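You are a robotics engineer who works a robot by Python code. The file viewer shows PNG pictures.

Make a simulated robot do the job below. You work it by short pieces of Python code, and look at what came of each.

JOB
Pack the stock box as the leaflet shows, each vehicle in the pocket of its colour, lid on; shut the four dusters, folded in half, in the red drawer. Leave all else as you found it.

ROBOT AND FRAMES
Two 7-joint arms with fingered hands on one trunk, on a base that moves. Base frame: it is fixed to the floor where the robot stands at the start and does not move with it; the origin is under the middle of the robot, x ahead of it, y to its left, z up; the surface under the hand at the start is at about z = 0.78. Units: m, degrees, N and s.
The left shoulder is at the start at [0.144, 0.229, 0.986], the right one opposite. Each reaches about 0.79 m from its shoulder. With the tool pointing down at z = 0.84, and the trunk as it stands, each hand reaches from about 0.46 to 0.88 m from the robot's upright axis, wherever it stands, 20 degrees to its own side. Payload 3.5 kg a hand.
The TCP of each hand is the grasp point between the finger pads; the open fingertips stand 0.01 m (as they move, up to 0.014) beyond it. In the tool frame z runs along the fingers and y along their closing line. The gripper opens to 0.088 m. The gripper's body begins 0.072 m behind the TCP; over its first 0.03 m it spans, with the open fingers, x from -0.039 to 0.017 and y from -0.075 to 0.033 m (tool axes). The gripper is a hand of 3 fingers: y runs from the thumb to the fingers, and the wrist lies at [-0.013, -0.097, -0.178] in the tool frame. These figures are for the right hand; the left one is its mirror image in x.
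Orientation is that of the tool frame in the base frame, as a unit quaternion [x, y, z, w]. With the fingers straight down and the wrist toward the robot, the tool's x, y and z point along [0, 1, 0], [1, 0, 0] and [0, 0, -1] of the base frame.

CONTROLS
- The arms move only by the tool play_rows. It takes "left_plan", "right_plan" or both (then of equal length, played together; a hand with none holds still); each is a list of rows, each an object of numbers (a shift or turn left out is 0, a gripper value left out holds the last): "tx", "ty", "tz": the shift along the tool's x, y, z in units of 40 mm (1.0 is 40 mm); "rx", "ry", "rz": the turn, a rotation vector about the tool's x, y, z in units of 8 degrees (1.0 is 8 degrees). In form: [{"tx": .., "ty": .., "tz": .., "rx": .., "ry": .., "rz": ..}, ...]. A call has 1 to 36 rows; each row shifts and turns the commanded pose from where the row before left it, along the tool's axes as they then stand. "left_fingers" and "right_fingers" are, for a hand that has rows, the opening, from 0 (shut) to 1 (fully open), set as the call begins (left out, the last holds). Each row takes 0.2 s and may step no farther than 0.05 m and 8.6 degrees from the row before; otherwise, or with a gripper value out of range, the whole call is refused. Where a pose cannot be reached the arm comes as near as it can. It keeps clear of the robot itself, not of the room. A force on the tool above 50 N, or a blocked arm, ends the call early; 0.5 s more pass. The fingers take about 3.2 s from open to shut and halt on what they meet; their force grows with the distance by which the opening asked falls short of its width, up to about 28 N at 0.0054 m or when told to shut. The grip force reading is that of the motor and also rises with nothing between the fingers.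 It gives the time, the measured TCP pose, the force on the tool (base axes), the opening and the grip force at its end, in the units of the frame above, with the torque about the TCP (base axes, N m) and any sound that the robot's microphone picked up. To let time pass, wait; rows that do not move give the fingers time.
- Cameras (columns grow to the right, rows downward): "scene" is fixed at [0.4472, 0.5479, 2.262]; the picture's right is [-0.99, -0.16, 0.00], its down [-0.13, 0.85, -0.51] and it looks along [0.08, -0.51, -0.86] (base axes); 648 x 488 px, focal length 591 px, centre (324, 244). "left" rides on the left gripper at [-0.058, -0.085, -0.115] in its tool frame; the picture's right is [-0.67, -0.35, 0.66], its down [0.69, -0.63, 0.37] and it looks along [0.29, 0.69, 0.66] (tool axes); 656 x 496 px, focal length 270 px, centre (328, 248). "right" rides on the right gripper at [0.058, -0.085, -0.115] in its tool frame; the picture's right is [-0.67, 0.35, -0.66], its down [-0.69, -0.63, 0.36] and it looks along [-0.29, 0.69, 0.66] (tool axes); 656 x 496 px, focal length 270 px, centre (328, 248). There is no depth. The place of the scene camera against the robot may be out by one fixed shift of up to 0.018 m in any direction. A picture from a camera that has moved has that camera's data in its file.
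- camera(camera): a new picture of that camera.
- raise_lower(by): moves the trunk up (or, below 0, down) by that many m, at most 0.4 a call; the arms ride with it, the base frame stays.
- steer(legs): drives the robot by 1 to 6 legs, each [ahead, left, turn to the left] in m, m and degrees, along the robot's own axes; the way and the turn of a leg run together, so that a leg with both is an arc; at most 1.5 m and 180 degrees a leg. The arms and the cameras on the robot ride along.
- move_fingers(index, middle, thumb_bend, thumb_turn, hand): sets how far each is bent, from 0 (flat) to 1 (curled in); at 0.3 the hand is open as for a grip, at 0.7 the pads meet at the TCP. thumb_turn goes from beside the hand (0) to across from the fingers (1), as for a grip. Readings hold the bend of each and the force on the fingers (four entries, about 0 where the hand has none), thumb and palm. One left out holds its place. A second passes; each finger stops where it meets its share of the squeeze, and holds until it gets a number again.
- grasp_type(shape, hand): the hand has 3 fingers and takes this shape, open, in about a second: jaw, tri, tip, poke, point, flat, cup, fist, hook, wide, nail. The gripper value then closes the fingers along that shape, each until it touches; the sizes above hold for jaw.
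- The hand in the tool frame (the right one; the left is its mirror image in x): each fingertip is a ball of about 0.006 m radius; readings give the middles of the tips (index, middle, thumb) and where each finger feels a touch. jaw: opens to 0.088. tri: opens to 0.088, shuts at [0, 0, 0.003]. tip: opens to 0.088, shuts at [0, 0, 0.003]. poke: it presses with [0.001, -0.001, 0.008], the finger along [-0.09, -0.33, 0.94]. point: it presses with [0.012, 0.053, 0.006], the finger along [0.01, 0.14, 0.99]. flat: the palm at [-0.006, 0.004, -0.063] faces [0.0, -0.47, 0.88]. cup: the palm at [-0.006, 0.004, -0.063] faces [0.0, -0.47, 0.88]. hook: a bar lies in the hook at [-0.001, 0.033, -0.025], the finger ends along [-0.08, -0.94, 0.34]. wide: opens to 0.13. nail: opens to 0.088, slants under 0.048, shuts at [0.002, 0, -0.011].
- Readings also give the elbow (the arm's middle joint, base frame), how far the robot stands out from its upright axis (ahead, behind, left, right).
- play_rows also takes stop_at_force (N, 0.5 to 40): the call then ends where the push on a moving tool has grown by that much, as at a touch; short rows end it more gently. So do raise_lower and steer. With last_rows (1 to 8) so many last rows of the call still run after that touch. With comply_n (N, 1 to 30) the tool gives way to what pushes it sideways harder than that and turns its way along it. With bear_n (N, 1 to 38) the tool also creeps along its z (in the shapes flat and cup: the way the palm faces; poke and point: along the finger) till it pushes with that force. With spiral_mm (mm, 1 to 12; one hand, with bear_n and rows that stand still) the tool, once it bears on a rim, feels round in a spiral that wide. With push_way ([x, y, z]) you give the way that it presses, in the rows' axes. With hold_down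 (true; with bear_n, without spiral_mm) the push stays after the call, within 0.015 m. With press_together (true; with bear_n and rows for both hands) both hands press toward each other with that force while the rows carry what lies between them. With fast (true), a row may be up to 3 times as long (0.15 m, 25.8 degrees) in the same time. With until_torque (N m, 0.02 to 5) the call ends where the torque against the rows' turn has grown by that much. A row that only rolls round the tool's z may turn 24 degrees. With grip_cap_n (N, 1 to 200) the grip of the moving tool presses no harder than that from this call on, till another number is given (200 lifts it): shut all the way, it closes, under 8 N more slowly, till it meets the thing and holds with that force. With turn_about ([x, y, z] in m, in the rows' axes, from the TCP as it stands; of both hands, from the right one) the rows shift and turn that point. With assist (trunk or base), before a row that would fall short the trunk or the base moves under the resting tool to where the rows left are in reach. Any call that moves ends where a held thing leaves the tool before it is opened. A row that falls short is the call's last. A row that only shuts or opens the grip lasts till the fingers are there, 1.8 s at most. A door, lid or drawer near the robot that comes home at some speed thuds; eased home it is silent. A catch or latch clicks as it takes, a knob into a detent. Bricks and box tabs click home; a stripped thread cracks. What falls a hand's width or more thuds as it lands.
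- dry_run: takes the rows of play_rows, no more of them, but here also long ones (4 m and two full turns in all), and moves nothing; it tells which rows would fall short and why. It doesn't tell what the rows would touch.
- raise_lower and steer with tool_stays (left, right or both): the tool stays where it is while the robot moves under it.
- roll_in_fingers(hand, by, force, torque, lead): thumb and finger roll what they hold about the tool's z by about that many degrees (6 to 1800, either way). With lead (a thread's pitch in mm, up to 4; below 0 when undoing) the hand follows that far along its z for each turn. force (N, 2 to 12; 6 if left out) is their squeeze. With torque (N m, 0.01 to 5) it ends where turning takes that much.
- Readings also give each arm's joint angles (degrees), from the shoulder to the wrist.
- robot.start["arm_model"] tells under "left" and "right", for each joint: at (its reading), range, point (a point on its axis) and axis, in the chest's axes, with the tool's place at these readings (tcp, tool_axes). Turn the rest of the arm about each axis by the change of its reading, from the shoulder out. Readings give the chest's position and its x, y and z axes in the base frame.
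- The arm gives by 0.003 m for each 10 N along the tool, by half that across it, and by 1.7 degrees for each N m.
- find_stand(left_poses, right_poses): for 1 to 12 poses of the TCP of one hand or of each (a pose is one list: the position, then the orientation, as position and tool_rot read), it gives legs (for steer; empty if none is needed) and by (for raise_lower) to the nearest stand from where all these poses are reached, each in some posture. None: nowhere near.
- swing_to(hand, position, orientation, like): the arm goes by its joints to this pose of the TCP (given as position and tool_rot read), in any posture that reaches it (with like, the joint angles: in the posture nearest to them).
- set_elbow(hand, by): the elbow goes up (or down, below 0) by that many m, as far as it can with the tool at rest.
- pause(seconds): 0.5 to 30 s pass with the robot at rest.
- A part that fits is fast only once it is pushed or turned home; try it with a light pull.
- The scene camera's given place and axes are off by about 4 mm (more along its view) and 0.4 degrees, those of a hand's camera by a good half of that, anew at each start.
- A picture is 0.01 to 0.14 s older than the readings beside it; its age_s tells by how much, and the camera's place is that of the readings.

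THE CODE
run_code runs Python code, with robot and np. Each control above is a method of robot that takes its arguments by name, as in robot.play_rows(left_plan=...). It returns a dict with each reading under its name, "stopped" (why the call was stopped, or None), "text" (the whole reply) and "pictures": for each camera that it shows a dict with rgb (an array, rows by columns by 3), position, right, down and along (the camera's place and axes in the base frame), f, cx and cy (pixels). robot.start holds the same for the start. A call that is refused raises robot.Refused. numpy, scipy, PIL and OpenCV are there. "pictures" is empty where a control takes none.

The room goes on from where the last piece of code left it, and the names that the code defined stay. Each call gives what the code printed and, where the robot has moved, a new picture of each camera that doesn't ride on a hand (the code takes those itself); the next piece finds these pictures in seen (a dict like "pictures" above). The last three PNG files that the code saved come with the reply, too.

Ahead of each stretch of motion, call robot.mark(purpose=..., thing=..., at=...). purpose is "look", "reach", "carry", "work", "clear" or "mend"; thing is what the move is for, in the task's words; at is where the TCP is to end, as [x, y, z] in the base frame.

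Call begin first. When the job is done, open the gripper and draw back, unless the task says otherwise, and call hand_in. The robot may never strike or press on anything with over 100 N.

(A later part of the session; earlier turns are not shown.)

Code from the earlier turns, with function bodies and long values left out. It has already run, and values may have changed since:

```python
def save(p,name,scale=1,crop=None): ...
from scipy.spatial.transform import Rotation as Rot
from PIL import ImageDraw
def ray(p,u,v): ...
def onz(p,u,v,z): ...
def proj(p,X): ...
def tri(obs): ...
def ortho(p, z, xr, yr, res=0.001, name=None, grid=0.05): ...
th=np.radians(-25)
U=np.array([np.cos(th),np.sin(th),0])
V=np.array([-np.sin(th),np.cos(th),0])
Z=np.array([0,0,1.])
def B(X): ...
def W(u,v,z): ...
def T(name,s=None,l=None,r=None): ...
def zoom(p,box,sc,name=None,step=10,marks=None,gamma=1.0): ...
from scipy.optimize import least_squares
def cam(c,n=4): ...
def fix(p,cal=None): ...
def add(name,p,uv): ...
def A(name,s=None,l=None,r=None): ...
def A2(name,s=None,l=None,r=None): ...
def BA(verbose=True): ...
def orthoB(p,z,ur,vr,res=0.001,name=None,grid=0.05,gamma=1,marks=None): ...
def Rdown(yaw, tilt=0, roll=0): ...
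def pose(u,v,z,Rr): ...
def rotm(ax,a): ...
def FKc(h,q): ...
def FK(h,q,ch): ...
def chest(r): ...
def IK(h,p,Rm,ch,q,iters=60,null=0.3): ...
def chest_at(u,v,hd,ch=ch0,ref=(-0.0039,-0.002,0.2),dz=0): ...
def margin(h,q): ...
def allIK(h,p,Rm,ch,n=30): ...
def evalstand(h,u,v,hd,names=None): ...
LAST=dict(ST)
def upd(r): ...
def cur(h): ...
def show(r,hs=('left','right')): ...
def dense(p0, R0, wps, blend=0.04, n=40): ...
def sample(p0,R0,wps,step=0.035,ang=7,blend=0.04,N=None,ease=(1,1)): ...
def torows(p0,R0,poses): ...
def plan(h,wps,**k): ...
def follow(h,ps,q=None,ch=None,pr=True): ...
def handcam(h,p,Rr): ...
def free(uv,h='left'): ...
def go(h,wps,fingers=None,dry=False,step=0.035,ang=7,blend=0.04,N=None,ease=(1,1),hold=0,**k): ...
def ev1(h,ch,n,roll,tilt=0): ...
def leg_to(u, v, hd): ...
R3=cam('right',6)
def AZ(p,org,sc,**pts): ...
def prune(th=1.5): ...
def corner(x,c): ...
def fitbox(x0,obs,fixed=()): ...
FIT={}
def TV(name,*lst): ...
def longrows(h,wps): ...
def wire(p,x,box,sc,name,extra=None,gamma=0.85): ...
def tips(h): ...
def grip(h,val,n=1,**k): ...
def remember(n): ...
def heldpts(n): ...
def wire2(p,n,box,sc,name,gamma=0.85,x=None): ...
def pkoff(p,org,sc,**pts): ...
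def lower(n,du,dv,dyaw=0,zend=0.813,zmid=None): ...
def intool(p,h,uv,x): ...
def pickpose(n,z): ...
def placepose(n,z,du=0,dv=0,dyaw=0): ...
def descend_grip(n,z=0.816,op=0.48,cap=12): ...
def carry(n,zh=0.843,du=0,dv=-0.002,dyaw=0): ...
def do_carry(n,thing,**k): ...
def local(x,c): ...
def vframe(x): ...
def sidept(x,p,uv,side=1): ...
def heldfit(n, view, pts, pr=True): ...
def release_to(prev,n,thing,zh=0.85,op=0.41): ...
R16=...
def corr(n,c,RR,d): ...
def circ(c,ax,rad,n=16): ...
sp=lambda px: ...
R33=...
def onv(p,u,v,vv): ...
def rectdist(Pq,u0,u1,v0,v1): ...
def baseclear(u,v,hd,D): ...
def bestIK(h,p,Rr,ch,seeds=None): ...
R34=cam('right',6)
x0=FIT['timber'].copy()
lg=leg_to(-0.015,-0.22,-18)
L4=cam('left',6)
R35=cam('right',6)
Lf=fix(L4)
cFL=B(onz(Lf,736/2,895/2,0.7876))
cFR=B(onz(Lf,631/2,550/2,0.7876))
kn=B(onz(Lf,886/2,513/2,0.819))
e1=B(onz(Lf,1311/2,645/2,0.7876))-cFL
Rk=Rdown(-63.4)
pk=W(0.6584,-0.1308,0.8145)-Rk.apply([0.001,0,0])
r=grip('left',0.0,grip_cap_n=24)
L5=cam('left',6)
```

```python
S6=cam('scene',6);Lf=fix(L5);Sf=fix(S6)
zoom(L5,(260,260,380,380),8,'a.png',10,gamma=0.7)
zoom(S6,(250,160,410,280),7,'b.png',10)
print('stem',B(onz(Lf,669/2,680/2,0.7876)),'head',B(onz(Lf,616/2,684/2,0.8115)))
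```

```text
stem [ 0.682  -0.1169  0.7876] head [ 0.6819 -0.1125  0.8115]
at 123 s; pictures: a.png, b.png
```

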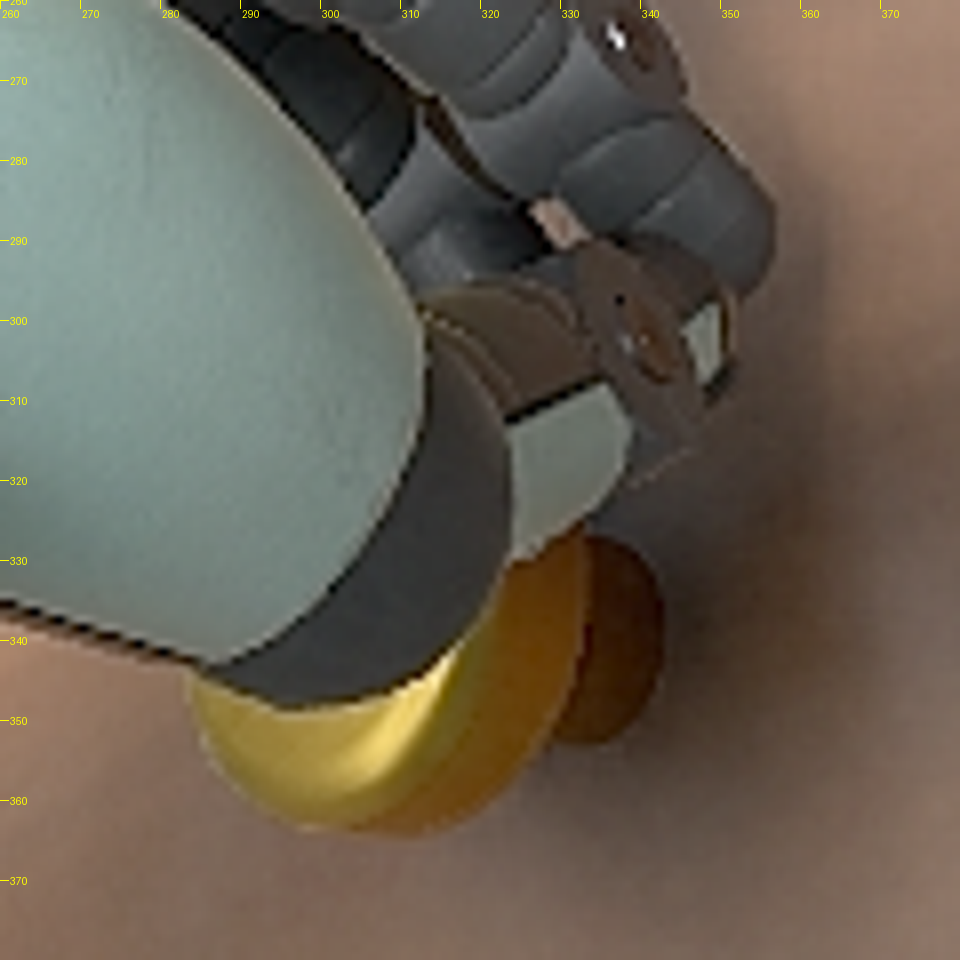

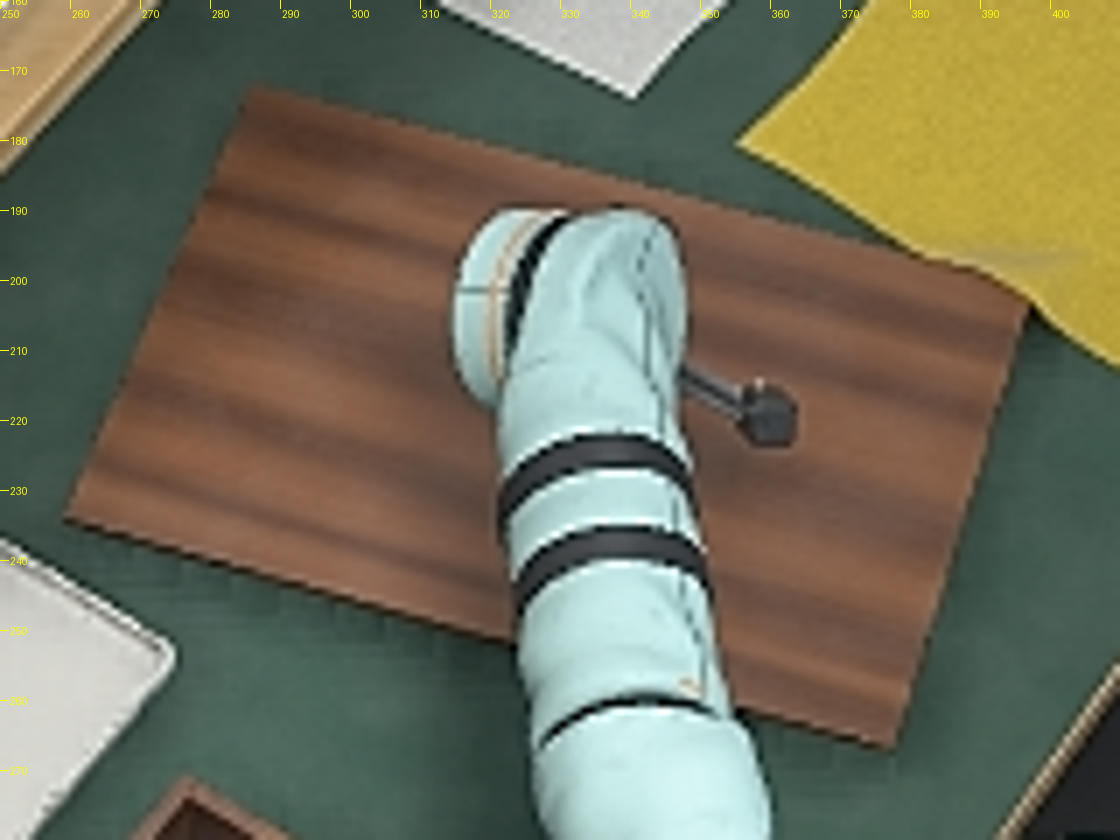

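```python
cs={k:B(onz(Sf,250+x/7,160+y/7,0.7876)) for k,(x,y) in dict(FL=(62,519),FR=(251,85),NL=(895,750)).items()}
cen=(cs['FR']+cs['NL'])/2;print(cs,cen,np.degrees(np.arctan2(*(cs['FL']-cs['NL'])[[1,0]])))
hd_=B(onz(Lf,260+385/8,260+660/8,0.8115));st_=B(onz(Lf,260+585/8,260+640/8,0.7876));print(hd_,st_)
kn=(cen+hd_)/2;print(kn)
pk=W(kn[0],kn[1],0.8035)+Rk.apply([0.0005,0,0])
robot.mark(purpose='mend',thing='lid',at=list(pk))
r=grip('left',0.58)
r=go('left',[(pk+0.004*Z,Rk,0.005),(pk,Rk)],step=0.012,stop_at_force=7,ease=(0,0))
L6=cam('left',6);pf=fix(L6)
zoom(L6,(270,220,410,400),7,'a.png',10,gamma=0.7,marks=[proj(pf,X) for X in list(tips('left'))+[W(kn[0],kn[1],0.8195)+0.016*(np.cos(t)*U+np.sin(t)*V)-dz*Z for t in np.linspace(0,6.28,13) for dz in (0.003,0.014)]])
```

```text
{'FL': array([0.8192, 0.049 , 0.7876]), 'FR': array([ 0.8871, -0.1767,  0.7876]), 'NL': array([ 0.4768, -0.0548,  0.7876])} [ 0.6819 -0.1158  0.7876] 16.855284720785466
[ 0.6818 -0.1122  0.8115] [ 0.6831 -0.1171  0.7876]
[ 0.6819 -0.114   0.7995]
t 124.5 stopped: None
left B [ 0.658  -0.1311  0.8144] y [ 0.448 -0.894  0.002] z [-0.003 -0.004 -1.   ] F [-0.7  1.1 -0.3] gap 0.0528 grip 0.1 ff [0.1, 0.0, 0.0, 0.0, 0.0, 0.0] 
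   q [91.4, 89.8, -68.9, 99.0, 124.5, -57.2, -3.1] elbow [0.415 0.16  1.018]
   tips [[-0.0053, 0.0319, 0.0039], [0.0095, 0.0314, 0.003], [-0.0002, -0.0325, 0.0036]]
t 126.2 stopped: None
left B [ 0.6824 -0.1139  0.8034] y [ 0.448 -0.894  0.   ] z [ 0.002  0.001 -1.   ] F [-1.2  0.5  0.8] gap 0.0528 grip 0.1 ff [0.1, 0.0, 0.1, 0.0, 0.0, 0.1] 
   q [89.3, 87.9, -68.0, 92.1, 127.8, -58.4, -9.8] elbow [0.42  0.156 1.009]
   err mm [ 0.1 -0.1 -0.1] deg 0.11 rows 3
at 126 s; pictures: scene, a.png
```

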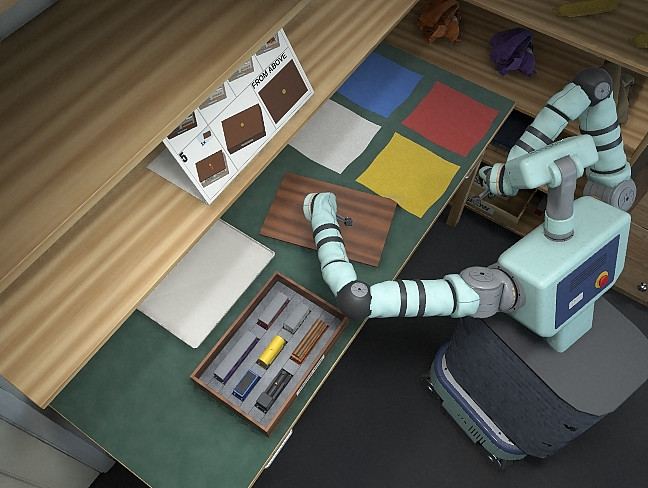

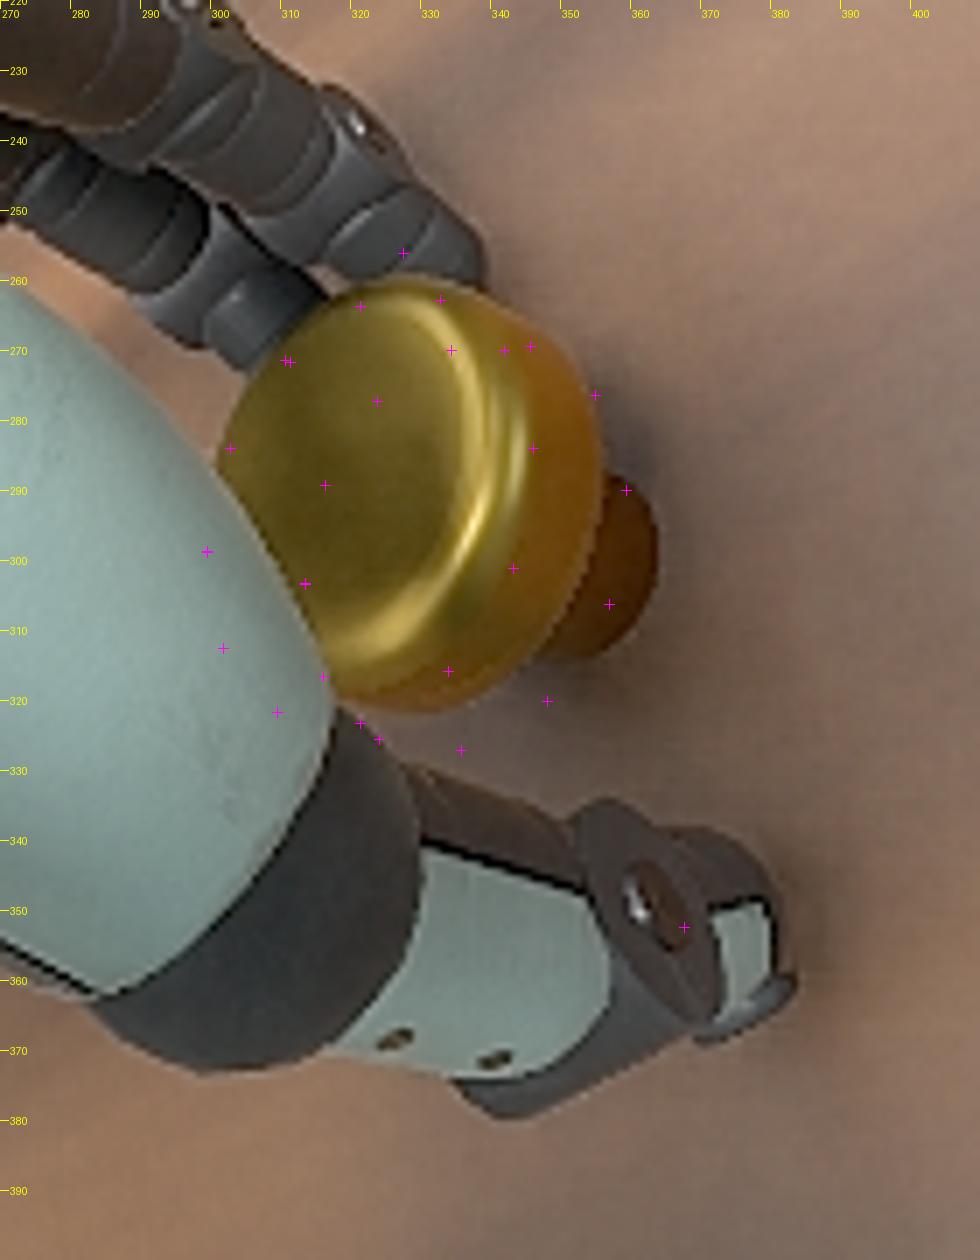

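```python
r=grip('left',0.0,grip_cap_n=7.5,n=2);print(r.get('left_touch'))
L7=cam('left',6);pf=fix(L7)
zoom(L7,(270,220,410,400),6,'a.png',10,gamma=0.7,marks=[proj(pf,X) for X in list(tips('left'))])
```

```text
t 128.8 stopped: None
left B [ 0.6822 -0.1135  0.8031] y [ 0.448 -0.894  0.   ] z [ 0.004  0.002 -1.   ] F [-1.   2.   0.5] gap 0.0104 grip 5.6 ff [5.0, 1.7, 0.0, 0.1, 7.3, 0.0] 
   q [89.2, 87.9, -68.0, 92.2, 127.6, -58.2, -9.8] elbow [0.42  0.156 1.009]
   tips [[-0.0057, 0.0128, 0.0028], [0.0087, 0.0054, 0.0025], [-0.0003, -0.013, 0.0024]]
[[-0.0049, 0.0169, -0.0097], [0.0048, 0.0053, 0.0038], [-0.0001, -0.0139, -0.0076]]
at 129 s; pictures: scene, a.png
```

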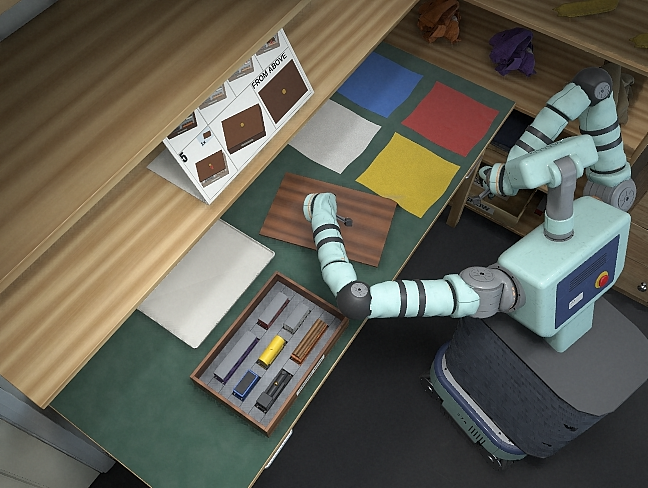

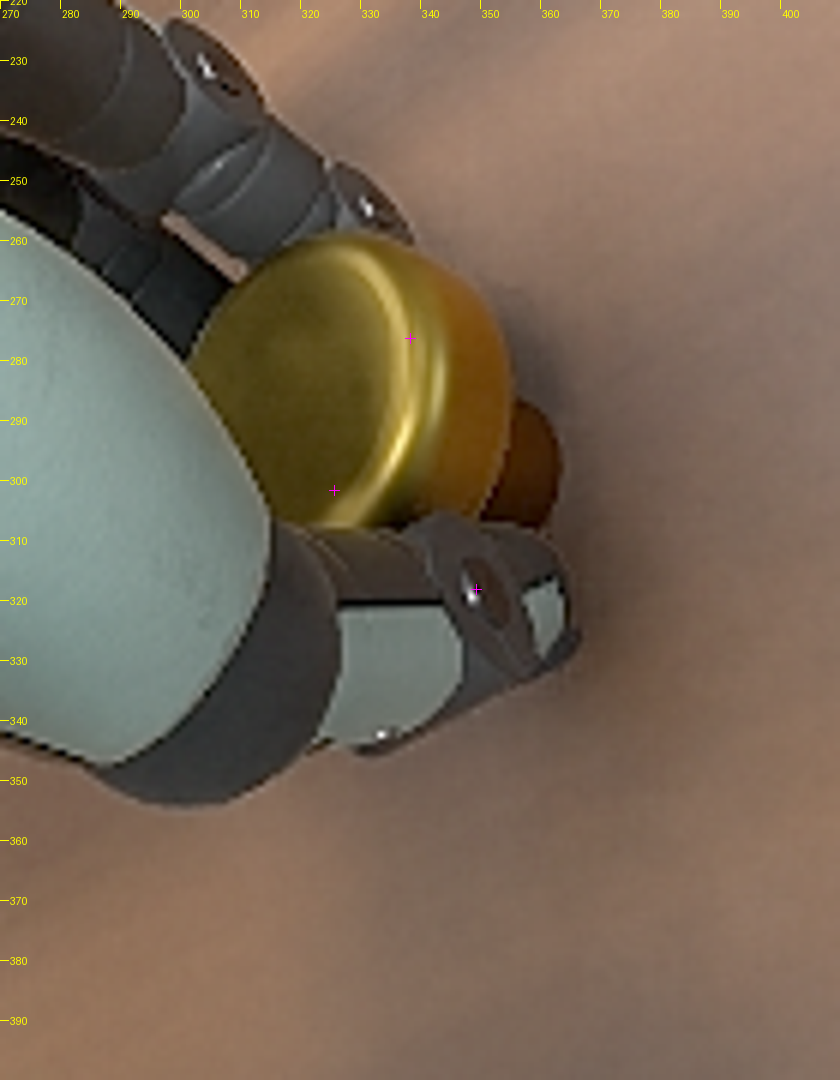

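```python
LG=cur('left');p,Rr=LG
robot.mark(purpose='carry',thing='lid',at=list(W(0.568,0.313,0.858)))
r=go('left',[(p+0.016*Z,Rr,0.008),(p+0.03*Z+0.04*V-0.01*U,Rr)],step=0.012,grip_cap_n=10);print(r['left_fingertips'],r.get('left_touch'))
L8=cam('left',6);zoom(L8,(0,0,656,496),2,'a.png',50)
```

```text
t 130.5 stopped: None
left B [ 0.6722 -0.0739  0.8335] y [ 0.448 -0.894  0.   ] z [ 0.004  0.002 -1.   ] F [-1.1  0.8 -3.4] gap 0.0112 grip 10.4 ff [9.3, 3.9, 0.0, 0.1, 12.2, 0.0] 
   q [88.5, 94.8, -65.4, 93.6, 134.6, -62.7, -13.3] elbow [0.396 0.178 1.026]
   err mm [ 0.  -0.4  0.4] deg 0.0 rows 7
[[-0.0057, 0.0128, 0.0028], [0.0087, 0.0054, 0.0025], [0.0005, -0.0129, 0.0023]] [[-0.0046, 0.0179, -0.0106], [0.0046, 0.0036, 0.0041], [-0.001, -0.0139, -0.0073]]
at 131 s; pictures: scene, a.png
```

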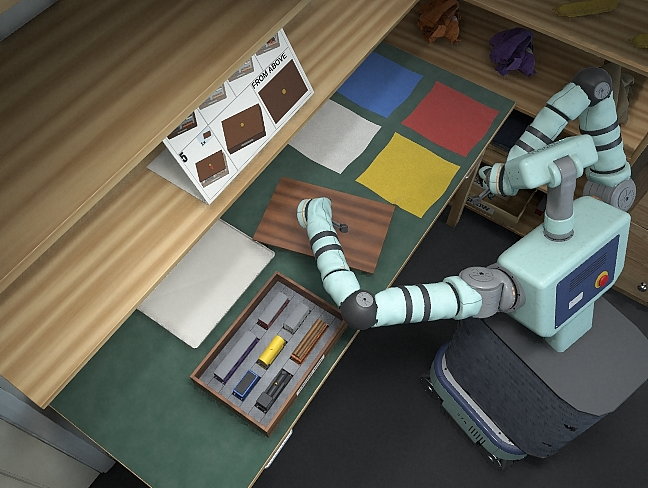

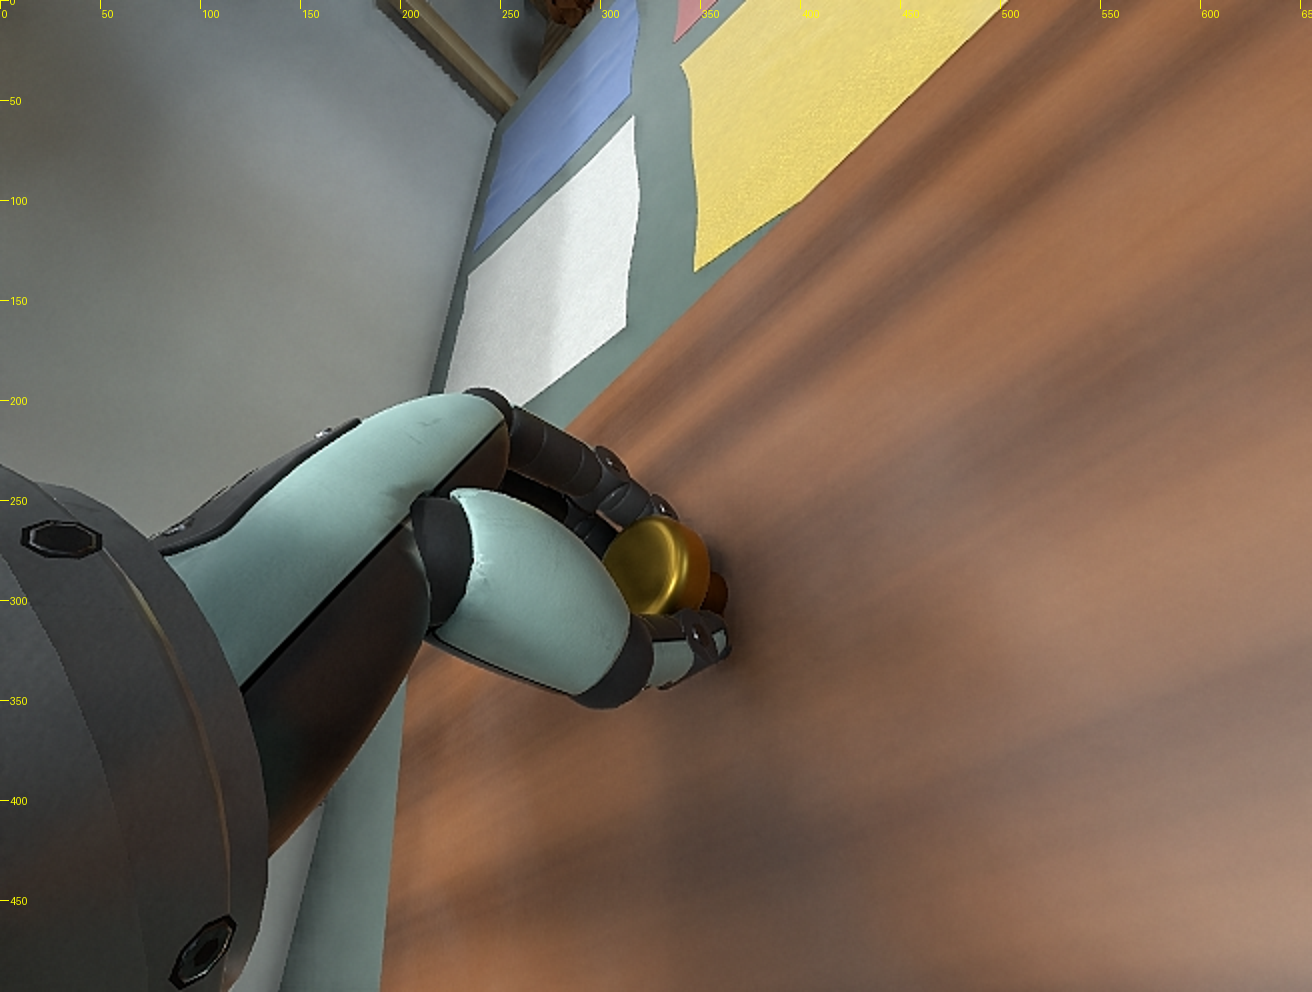

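```python
S7=cam('scene',6)
LL,LW=0.3570,0.2360
def lidcorners(c,Rl,dz=0): return {k:c+Rl.apply([a*LL/2,b*LW/2,dz]) for k,(a,b) in dict(FL=(1,1),FR=(1,-1),NR=(-1,-1),NL=(-1,1)).items()}
def lidprior():
    p0,R0=LG;p,Rr=cur('left');D=Rr*R0.inv()
    return p+D.apply(LID0[0]-p0),D*LID0[1]
LID0=(W(0.6812,-0.1152,0.7876),Rot.from_euler('z',np.radians(16.8)+th))
def drawlid(p,c,Rl,box,sc,name,gamma=0.9,rim=False):
    im=zoom(p,box,sc,None,10 if sc>3 else 50,gamma=gamma);D=ImageDraw.Draw(im,'RGBA');pf=fix(p);C=lidcorners(c,Rl)
    def seg(A_,B_,col):
        pts=[A_+(B_-A_)*s for s in np.linspace(0,1,60)]
        pts=[X for X in pts if (X-pf['position'])@pf['along']>0.02]
        q=(proj(pf,np.array(pts))-box[:2])*sc if pts else []
        if len(q)>1:D.line([tuple(x) for x in q],fill=col)
    ks=['FL','FR','NR','NL','FL']
    for a,b in zip(ks,ks[1:]):seg(C[a],C[b],(0,255,0,160))
    if rim:
        for a,b in zip(RIM,RIM[1:]+RIM[:1]):seg(a,b,(255,0,255,160))
    im.save(name)
c,Rl=lidprior()
drawlid(S7,c,Rl,(240,160,410,290),7,'a.png');drawlid(L8,c,Rl,(0,0,656,496),2,'b.png');drawlid(L7,*LID0,(0,0,656,496),2,'c.png')
```

```text
at 131 s; pictures: a.png, b.png, c.png
```

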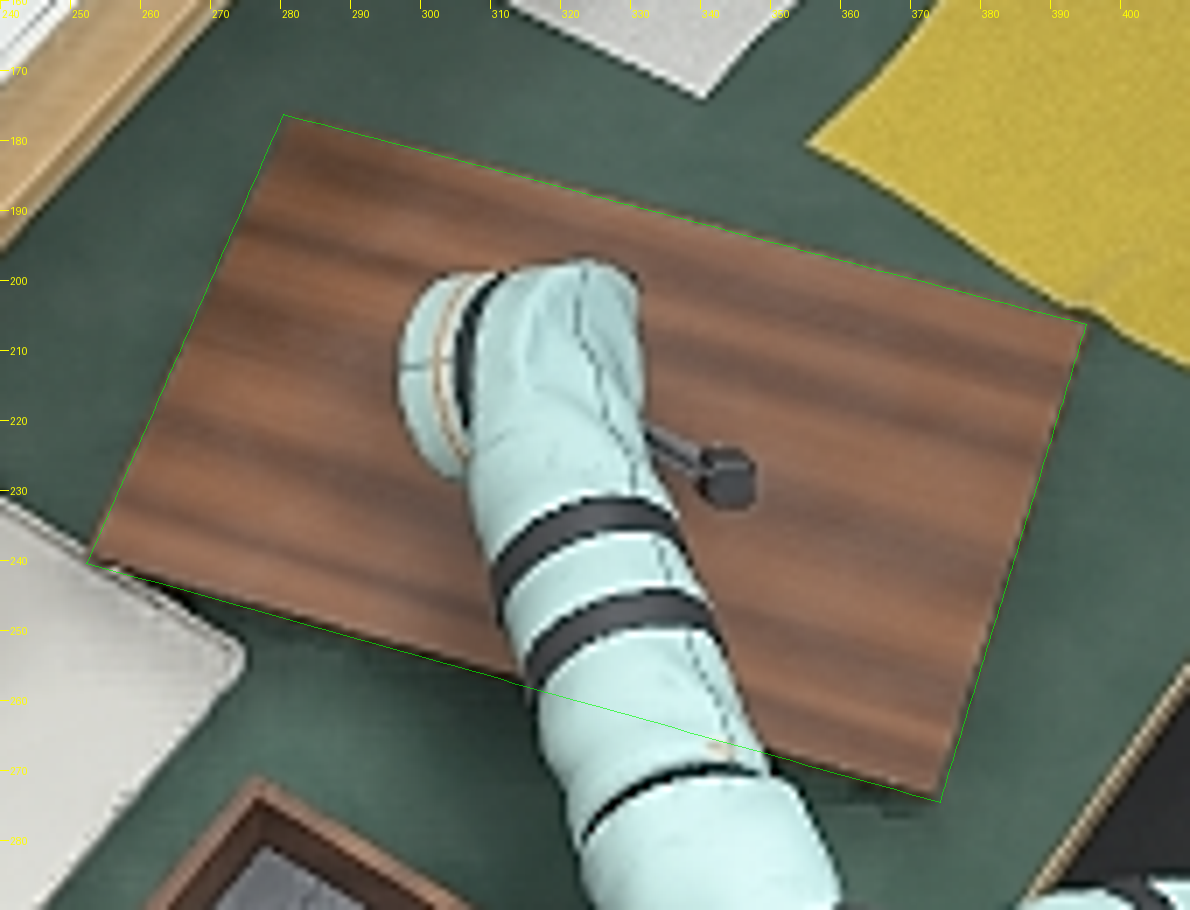

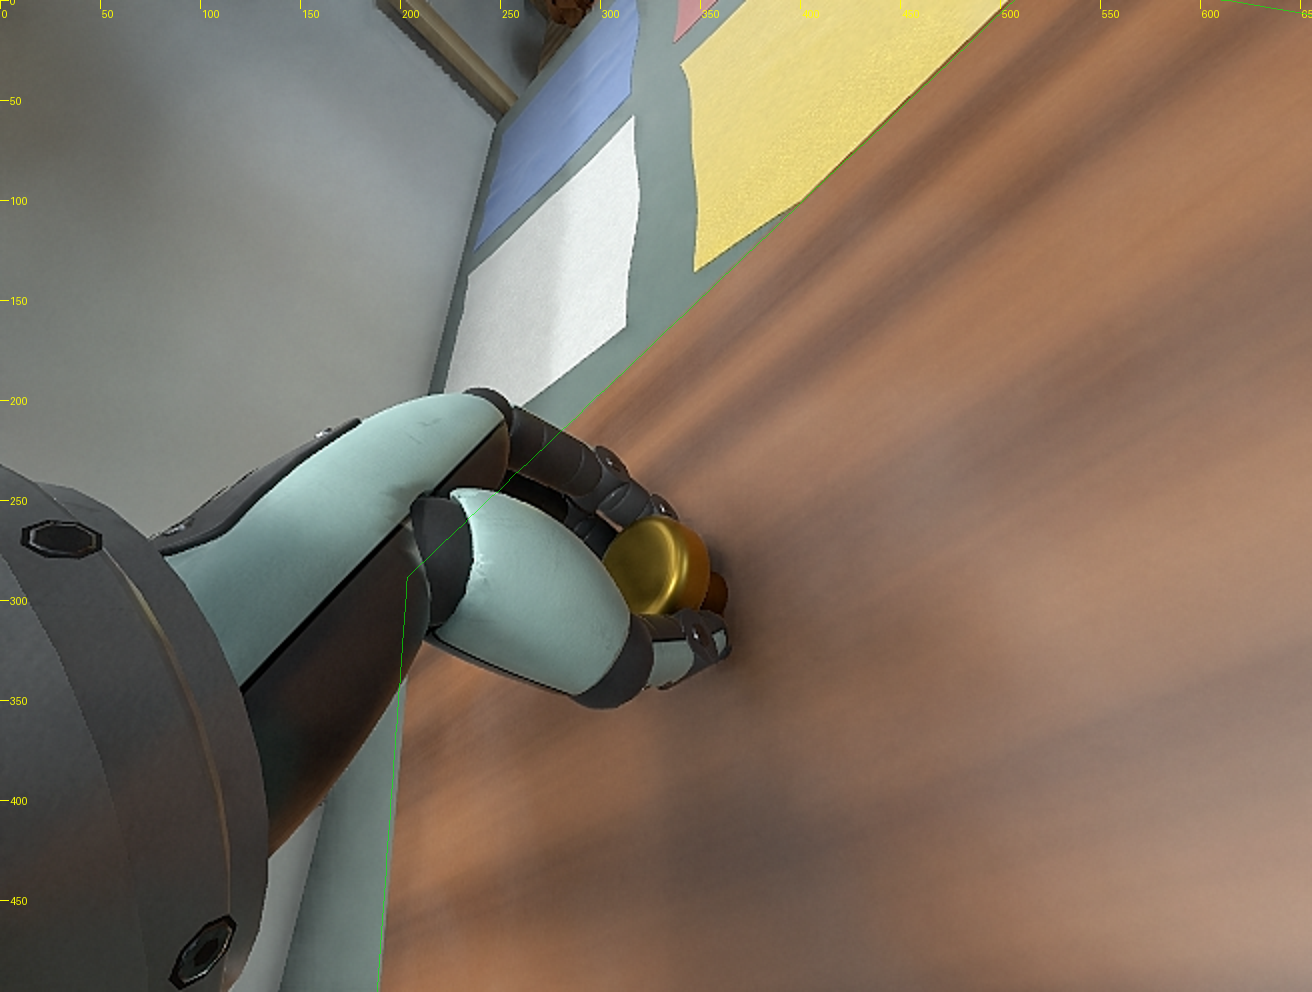

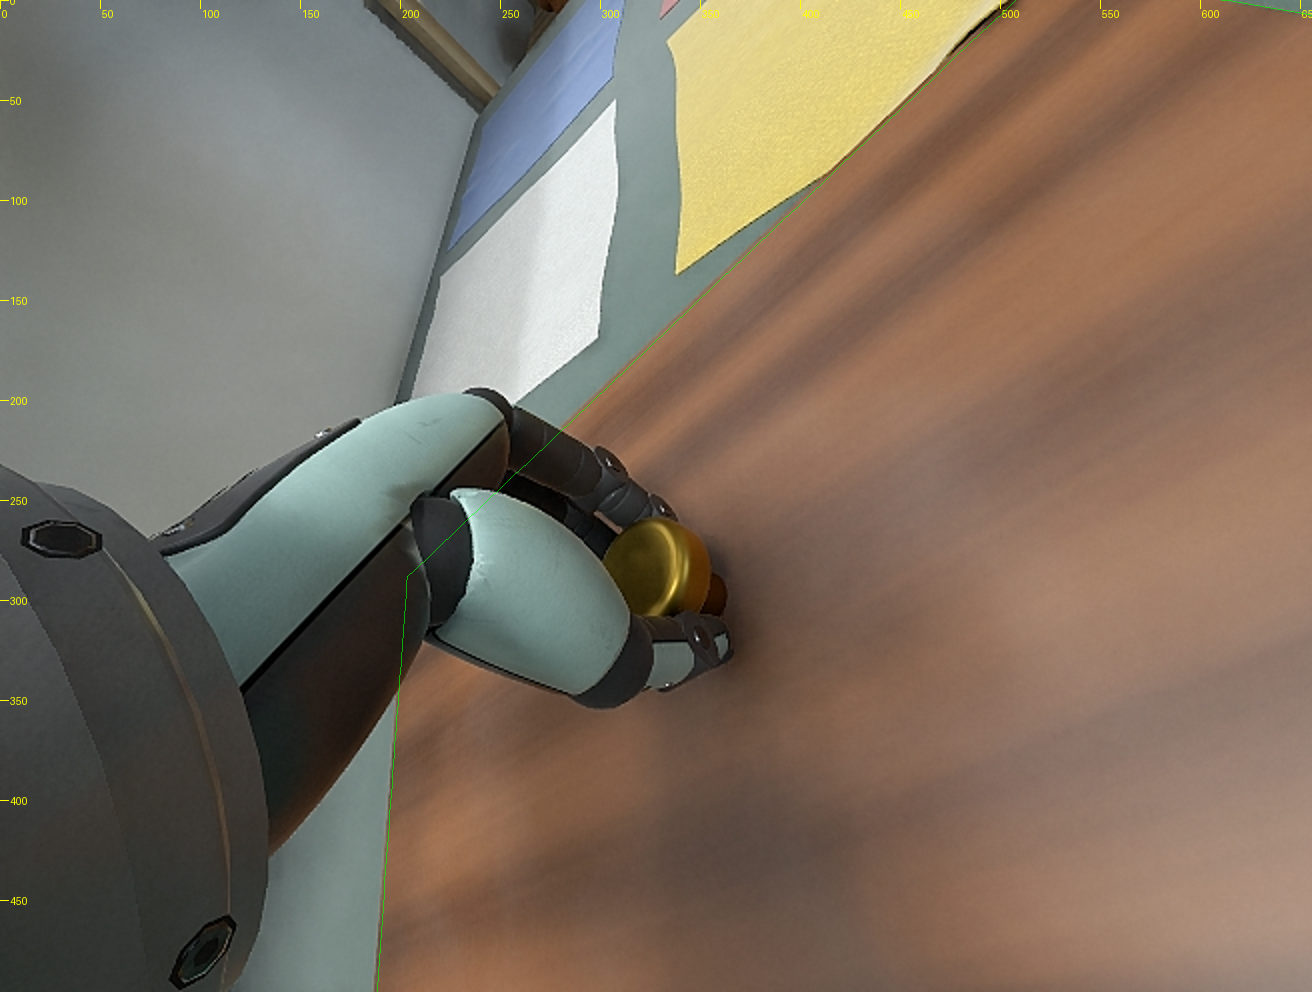

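```python
BOXC=W(0.5684,0.3138,0.840);BOXR=Rot.from_euler('z',np.radians(90.2)+th)
RIM=list(lidcorners(BOXC,BOXR).values())
def tool_for(c,Rl,cur_c=None,cur_R=None):
    if cur_c is None:cur_c,cur_R=lidprior()
    p,Rr=cur('left');D=Rl*cur_R.inv();return c+D.apply(p-cur_c),D*Rr
yawR=lambda a:Rot.from_euler('z',np.radians(a)+th)
wps=[(*tool_for(W(0.655,-0.035,0.878),yawR(22)),0.03),(*tool_for(BOXC+0.038*Z,BOXR),0.015),tool_for(BOXC+0.024*Z,BOXR)]
ps=go('left',wps,dry=True,step=0.022,ang=4.5)
r=go('left',wps,step=0.022,ang=4.5);print(r['left_fingertips'],r.get('left_touch'))
L9=cam('left',6);S8=cam('scene',8);c,Rl=lidprior()
drawlid(S8,c,Rl,(180,255,365,450),7,'a.png',rim=True);drawlid(L9,c,Rl,(0,0,656,496),2,'b.png',rim=True)
```

```text
22 every row is in reach
left fingertips at the last pose, as now bent (base frame): [[0.659, 0.038, 0.876], [0.656, 0.053, 0.876], [0.636, 0.049, 0.877]]
t 135.6 stopped: None
left B [0.567  0.315  0.8787] y [ 0.985  0.174 -0.006] z [-0.006  0.001 -1.   ] F [-0.7  0.4 -3.1] gap 0.012 grip 10.0 ff [9.5, 3.1, 0.1, 0.0, 12.0, 0.0] 
   q [79.3, 138.6, -84.9, 90.9, 135.9, -45.5, 7.5] elbow [0.198 0.221 1.116]
   err mm [-0.1 -0.2 -0.8] deg 0.37 rows 22
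[[-0.0057, 0.0128, 0.0028], [0.0087, 0.0054, 0.0025], [0.0005, -0.0129, 0.0023]] [[-0.0048, 0.0185, -0.0101], [0.0053, 0.0051, 0.0025], [-0.0013, -0.0138, -0.0072]]
at 136 s; pictures: scene, a.png, b.png
```

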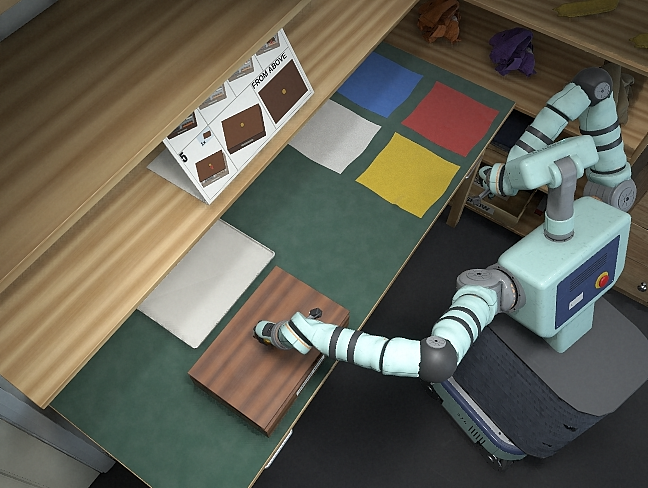

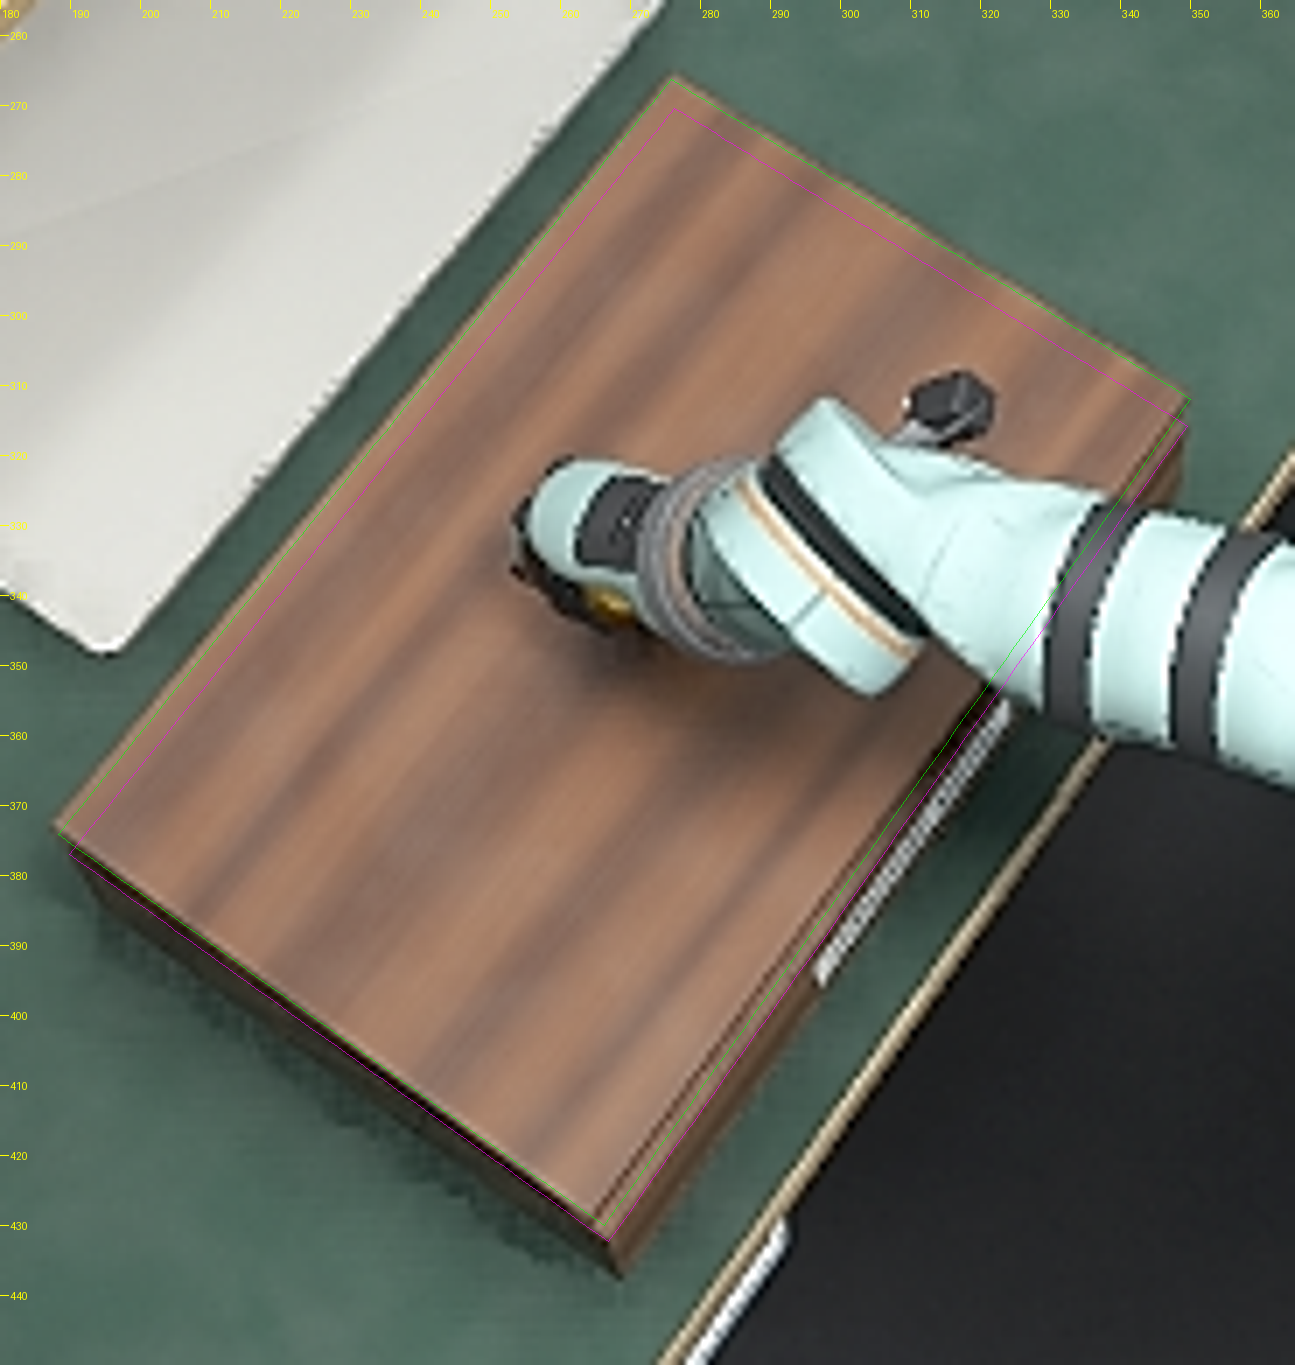

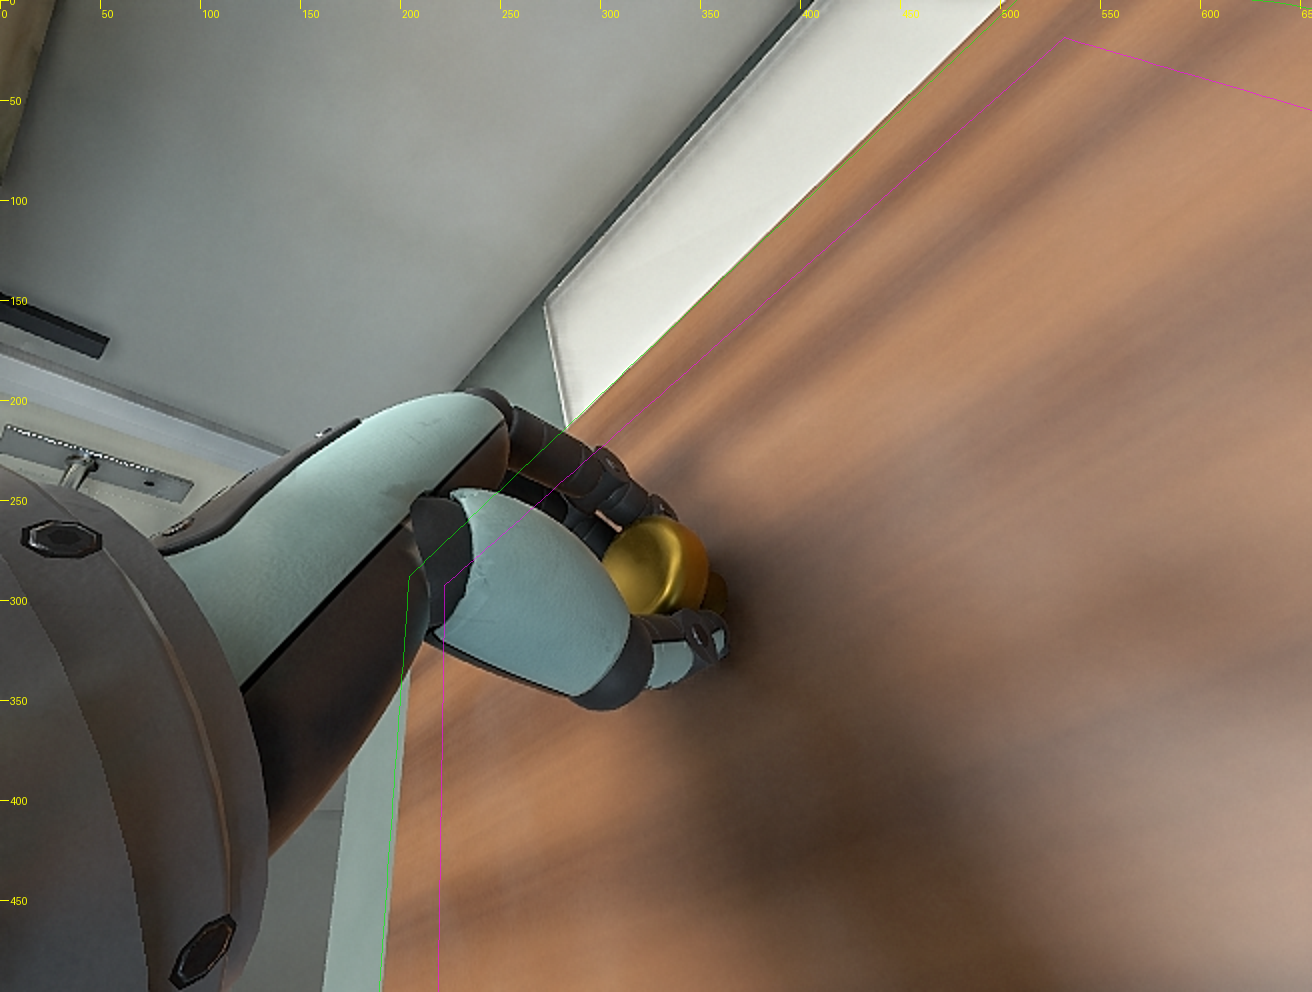

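```python
from scipy.ndimage import map_coordinates
def edgepts(p,A_,B_,mode,ss,rng=3.0,cen=None):
    pf=fix(p);img=np.asarray(p['rgb'],float);out=[]
    ch_={'chroma':(img[...,0]-img[...,1])/(img.sum(2)/3+30)*100,'lum':img.mean(2),'rg':img[...,0]-img[...,1],'rb':img[...,0]-img[...,2]}[mode]
    for s in ss:
        X=A_+(B_-A_)*s;q=proj(pf,X);t=proj(pf,X+(B_-A_)*0.01)-q;t/=np.linalg.norm(t);n=np.array([-t[1],t[0]])
        if (proj(pf,X+(cen-X)*0.05)-q)@n>0:n=-n   # outward
        ks=np.arange(-rng,rng+.01,0.1);pr=0
        for a in (-2,-1,0,1,2):
            P_=q[None]+ks[:,None]*n+a*t;pr=pr+map_coordinates(ch_,[P_[:,1]-.5,P_[:,0]-.5],order=3,mode='nearest')
        g=-np.gradient(pr);i=g.argmax();w=np.clip(g-0.5*g[i],0,None)*(np.abs(ks-ks[i])<1.2)
        out.append(q+n*(w@ks)/w.sum())
    return np.array(out)
EDG=dict(left=('FL','FR'),front=('FL','NL'),right=('NL','NR'),back=('FR','NR'))
def fitrect(c,Rl,obs,prior,dims=None):
    # obs: (picture, (corner,corner), points)
    def res(y):
        cc=c+y[:3];RR=Rot.from_rotvec(y[3:6])*Rl;o=[]
        C={k:cc+RR.apply([a*(LL+y[6])/2,b*(LW+y[7])/2,0]) for k,(a,b) in dict(FL=(1,1),FR=(1,-1),NR=(-1,-1),NL=(-1,1)).items()}
        for p,(a,b),pts,sg in obs:
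            pf=fix(p);M=(C[a]+C[b])/2;qa=proj(pf,M+(C[a]-M)*.3);qb=proj(pf,M+(C[b]-M)*.3);t=(qb-qa)/np.linalg.norm(qb-qa)
            o+=list(((pts-qa)@np.array([-t[1],t[0]]))/sg)
        return np.r_[o,y/prior]
    s=least_squares(res,np.zeros(8),x_scale=[.001]*3+[.01]*3+[.001]*2,loss='soft_l1');y=s.x
    cc=c+y[:3];RR=Rot.from_rotvec(y[3:6])*Rl;a=B(RR.apply([1,0,0]));n=B(RR.apply([0,0,1]))
    print('centre',B(cc),'yaw %.2f'%np.degrees(np.arctan2(a[1],a[0])),'normal lean U %.2f V %.2f'%tuple(np.degrees(n[:2])),'dims',(y[6:]+[LL,LW]),'rms',s.fun[:-8].std().round(2))
    return cc,RR,y[6:]
def sceneedges(p,c,Rl,rng=2.5,skip=False):
    C=lidcorners(c,Rl);obs=[]
    for k,mode,ss in [('left','lum',np.linspace(.1,.9,9)),('front','lum',np.linspace(.05,.5,9) if skip else np.linspace(.05,.9,14)),('right','rg',np.linspace(.1,.9,9)),('back','rg',np.linspace(.05,.95,14))]:
        a,b=EDG[k];obs.append((p,(a,b),edgepts(p,C[a],C[b],mode,ss,rng,c),0.25))
    return obs
print([ (k,B(v).round(2)) for k,v in lidcorners(BOXC,BOXR).items()])
bc,bR,bd=fitrect(BOXC,BOXR,sceneedges(S7,BOXC,BOXR,1.6),np.array([.01,.01,1e-5,1e-5,1e-5,.05,.01,.01]))
c,Rl=lidprior();c1=c+0.003*U
obs=sceneedges(S8,c1,Rl,1.5,True)
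lc,lR,ld=fitrect(c,Rl,obs,np.array([.01,.01,1e-5,1e-5,1e-5,.05,.01,.01]))
C=lidcorners(c,Rl)
def ledges(p,c,Rl):
    C=lidcorners(c,Rl)
    return [(p,EDG['back'],edgepts(p,C['FR'],C['NR'],'rg',np.linspace(.42,.9,10),7,c),1.0),(p,EDG['left'],edgepts(p,C['FR'],C['FL'],'rg',np.linspace(.4,.8,8),9,c),1.0)]
lo=ledges(L9,c,Rl);print(lo[0][2].round(1).tolist(),lo[1][2].round(1).tolist())
print('as it lay on the bench');fitrect(*LID0,ledges(L7,*LID0)[1:]+[(L7,EDG['back'],ledges(L7,*LID0)[0][2][:6],1.0)],np.array([.01,.01,1e-5,1e-5,1e-5,.05,1e-5,1e-5]))
lc,lR,ld=fitrect(c,Rl,obs+lo,np.array([.003,.003,.0007,.05,.05,.05,.002,.002]))
```

```text
[('FL', array([0.45, 0.49, 0.84])), ('FR', array([0.69, 0.49, 0.84])), ('NR', array([0.69, 0.14, 0.84])), ('NL', array([0.45, 0.13, 0.84]))]
centre [0.5692 0.3134 0.84  ] yaw 90.10 normal lean U -0.00 V -0.00 dims [0.357  0.2369] rms 0.47
centre [0.5716 0.3127 0.8632] yaw 89.76 normal lean U 0.32 V 0.17 dims [0.3591 0.2349] rms 0.4
[[294.1, 204.1], [308.5, 190.2], [323.7, 175.1], [340.0, 159.0], [357.7, 142.0], [376.5, 123.5], [396.9, 103.7], [418.8, 82.1], [442.6, 58.9], [468.5, 33.6]] [[201.8, 375.4], [200.3, 391.5], [198.9, 408.7], [197.0, 427.3], [195.2, 447.4], [193.3, 469.3], [191.1, 493.0], [191.0, 519.2]]
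as it lay on the bench
centre [ 0.6838 -0.1171  0.7876] yaw 17.10 normal lean U -0.00 V 0.00 dims [0.357 0.236] rms 0.42
centre [0.5716 0.3132 0.8637] yaw 89.46 normal lean U 1.51 V 1.22 dims [0.3573 0.2364] rms 0.43
at 136 s; pictures: none, as the robot has not moved
```

```python
C=lidcorners(*LID0)
ob=[(S6,('FL','FR'),edgepts(S6,C['FL'],C['FR'],'rg',np.linspace(.1,.9,9),2,LID0[0]),.25),(S6,('FR','NR'),edgepts(S6,C['FR'],C['NR'],'rg',np.linspace(.05,.6,9),2,LID0[0]),.25),
    (S6,('NL','NR'),edgepts(S6,C['NL'],C['NR'],'rg',np.linspace(.1,.85,9),2,LID0[0]),.25),(S6,('FL','NL'),edgepts(S6,C['FL'],C['NL'],'lum',[.05,.1,.2,.3,.4,.45,.85,.9,.95],2,LID0[0]),.25)]
c0_,R0_,_=fitrect(*LID0,ob,np.array([.01,.01,1e-5,1e-5,1e-5,.05,.002,.002]))
def bias(p,c,Rl,obs):
    C=lidcorners(c,Rl);pf=fix(p);out=[]
    for _,(a,b),pts,_s in obs:
        M=(C[a]+C[b])/2;qa=proj(pf,M+(C[a]-M)*.3);qb=proj(pf,M+(C[b]-M)*.3);t=(qb-qa)/np.linalg.norm(qb-qa);n=np.array([-t[1],t[0]])
        d=(pts-qa)@n;print(d.round(1));out.append(np.median(d[:6])*n)
    return out
BI=bias(L7,c0_,R0_,ledges(L7,*LID0))
def lidfit(Sx,Lx,c,Rl,sg=.0007):
    lo=[(p,e,pts[:7]-b,0.7) for (p,e,pts,_),b in zip(ledges(Lx,c,Rl),BI)]
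    return fitrect(c,Rl,sceneedges(Sx,c,Rl,1.6,True)+lo,np.array([.003,.003,sg,.05,.05,.05,.002,.002]))
c,Rl=lidprior();lc,lR,_=lidfit(S8,L9,c+0.003*U,Rl)
```

```text
centre [ 0.6824 -0.1167  0.7876] yaw 16.77 normal lean U 0.00 V -0.00 dims [0.3573 0.2358] rms 0.15
[-0.6 -0.6 -0.5 -0.6 -0.7 -0.7 -0.6 -0.5 -0.7 -0.6]
[-0.8 -0.7 -0.7 -0.9 -0.9 -0.9 -1.   0.9]
centre [0.5718 0.313  0.8632] yaw 89.43 normal lean U 1.76 V 1.25 dims [0.3575 0.2369] rms 0.32
at 136 s; pictures: none, as the robot has not moved
```

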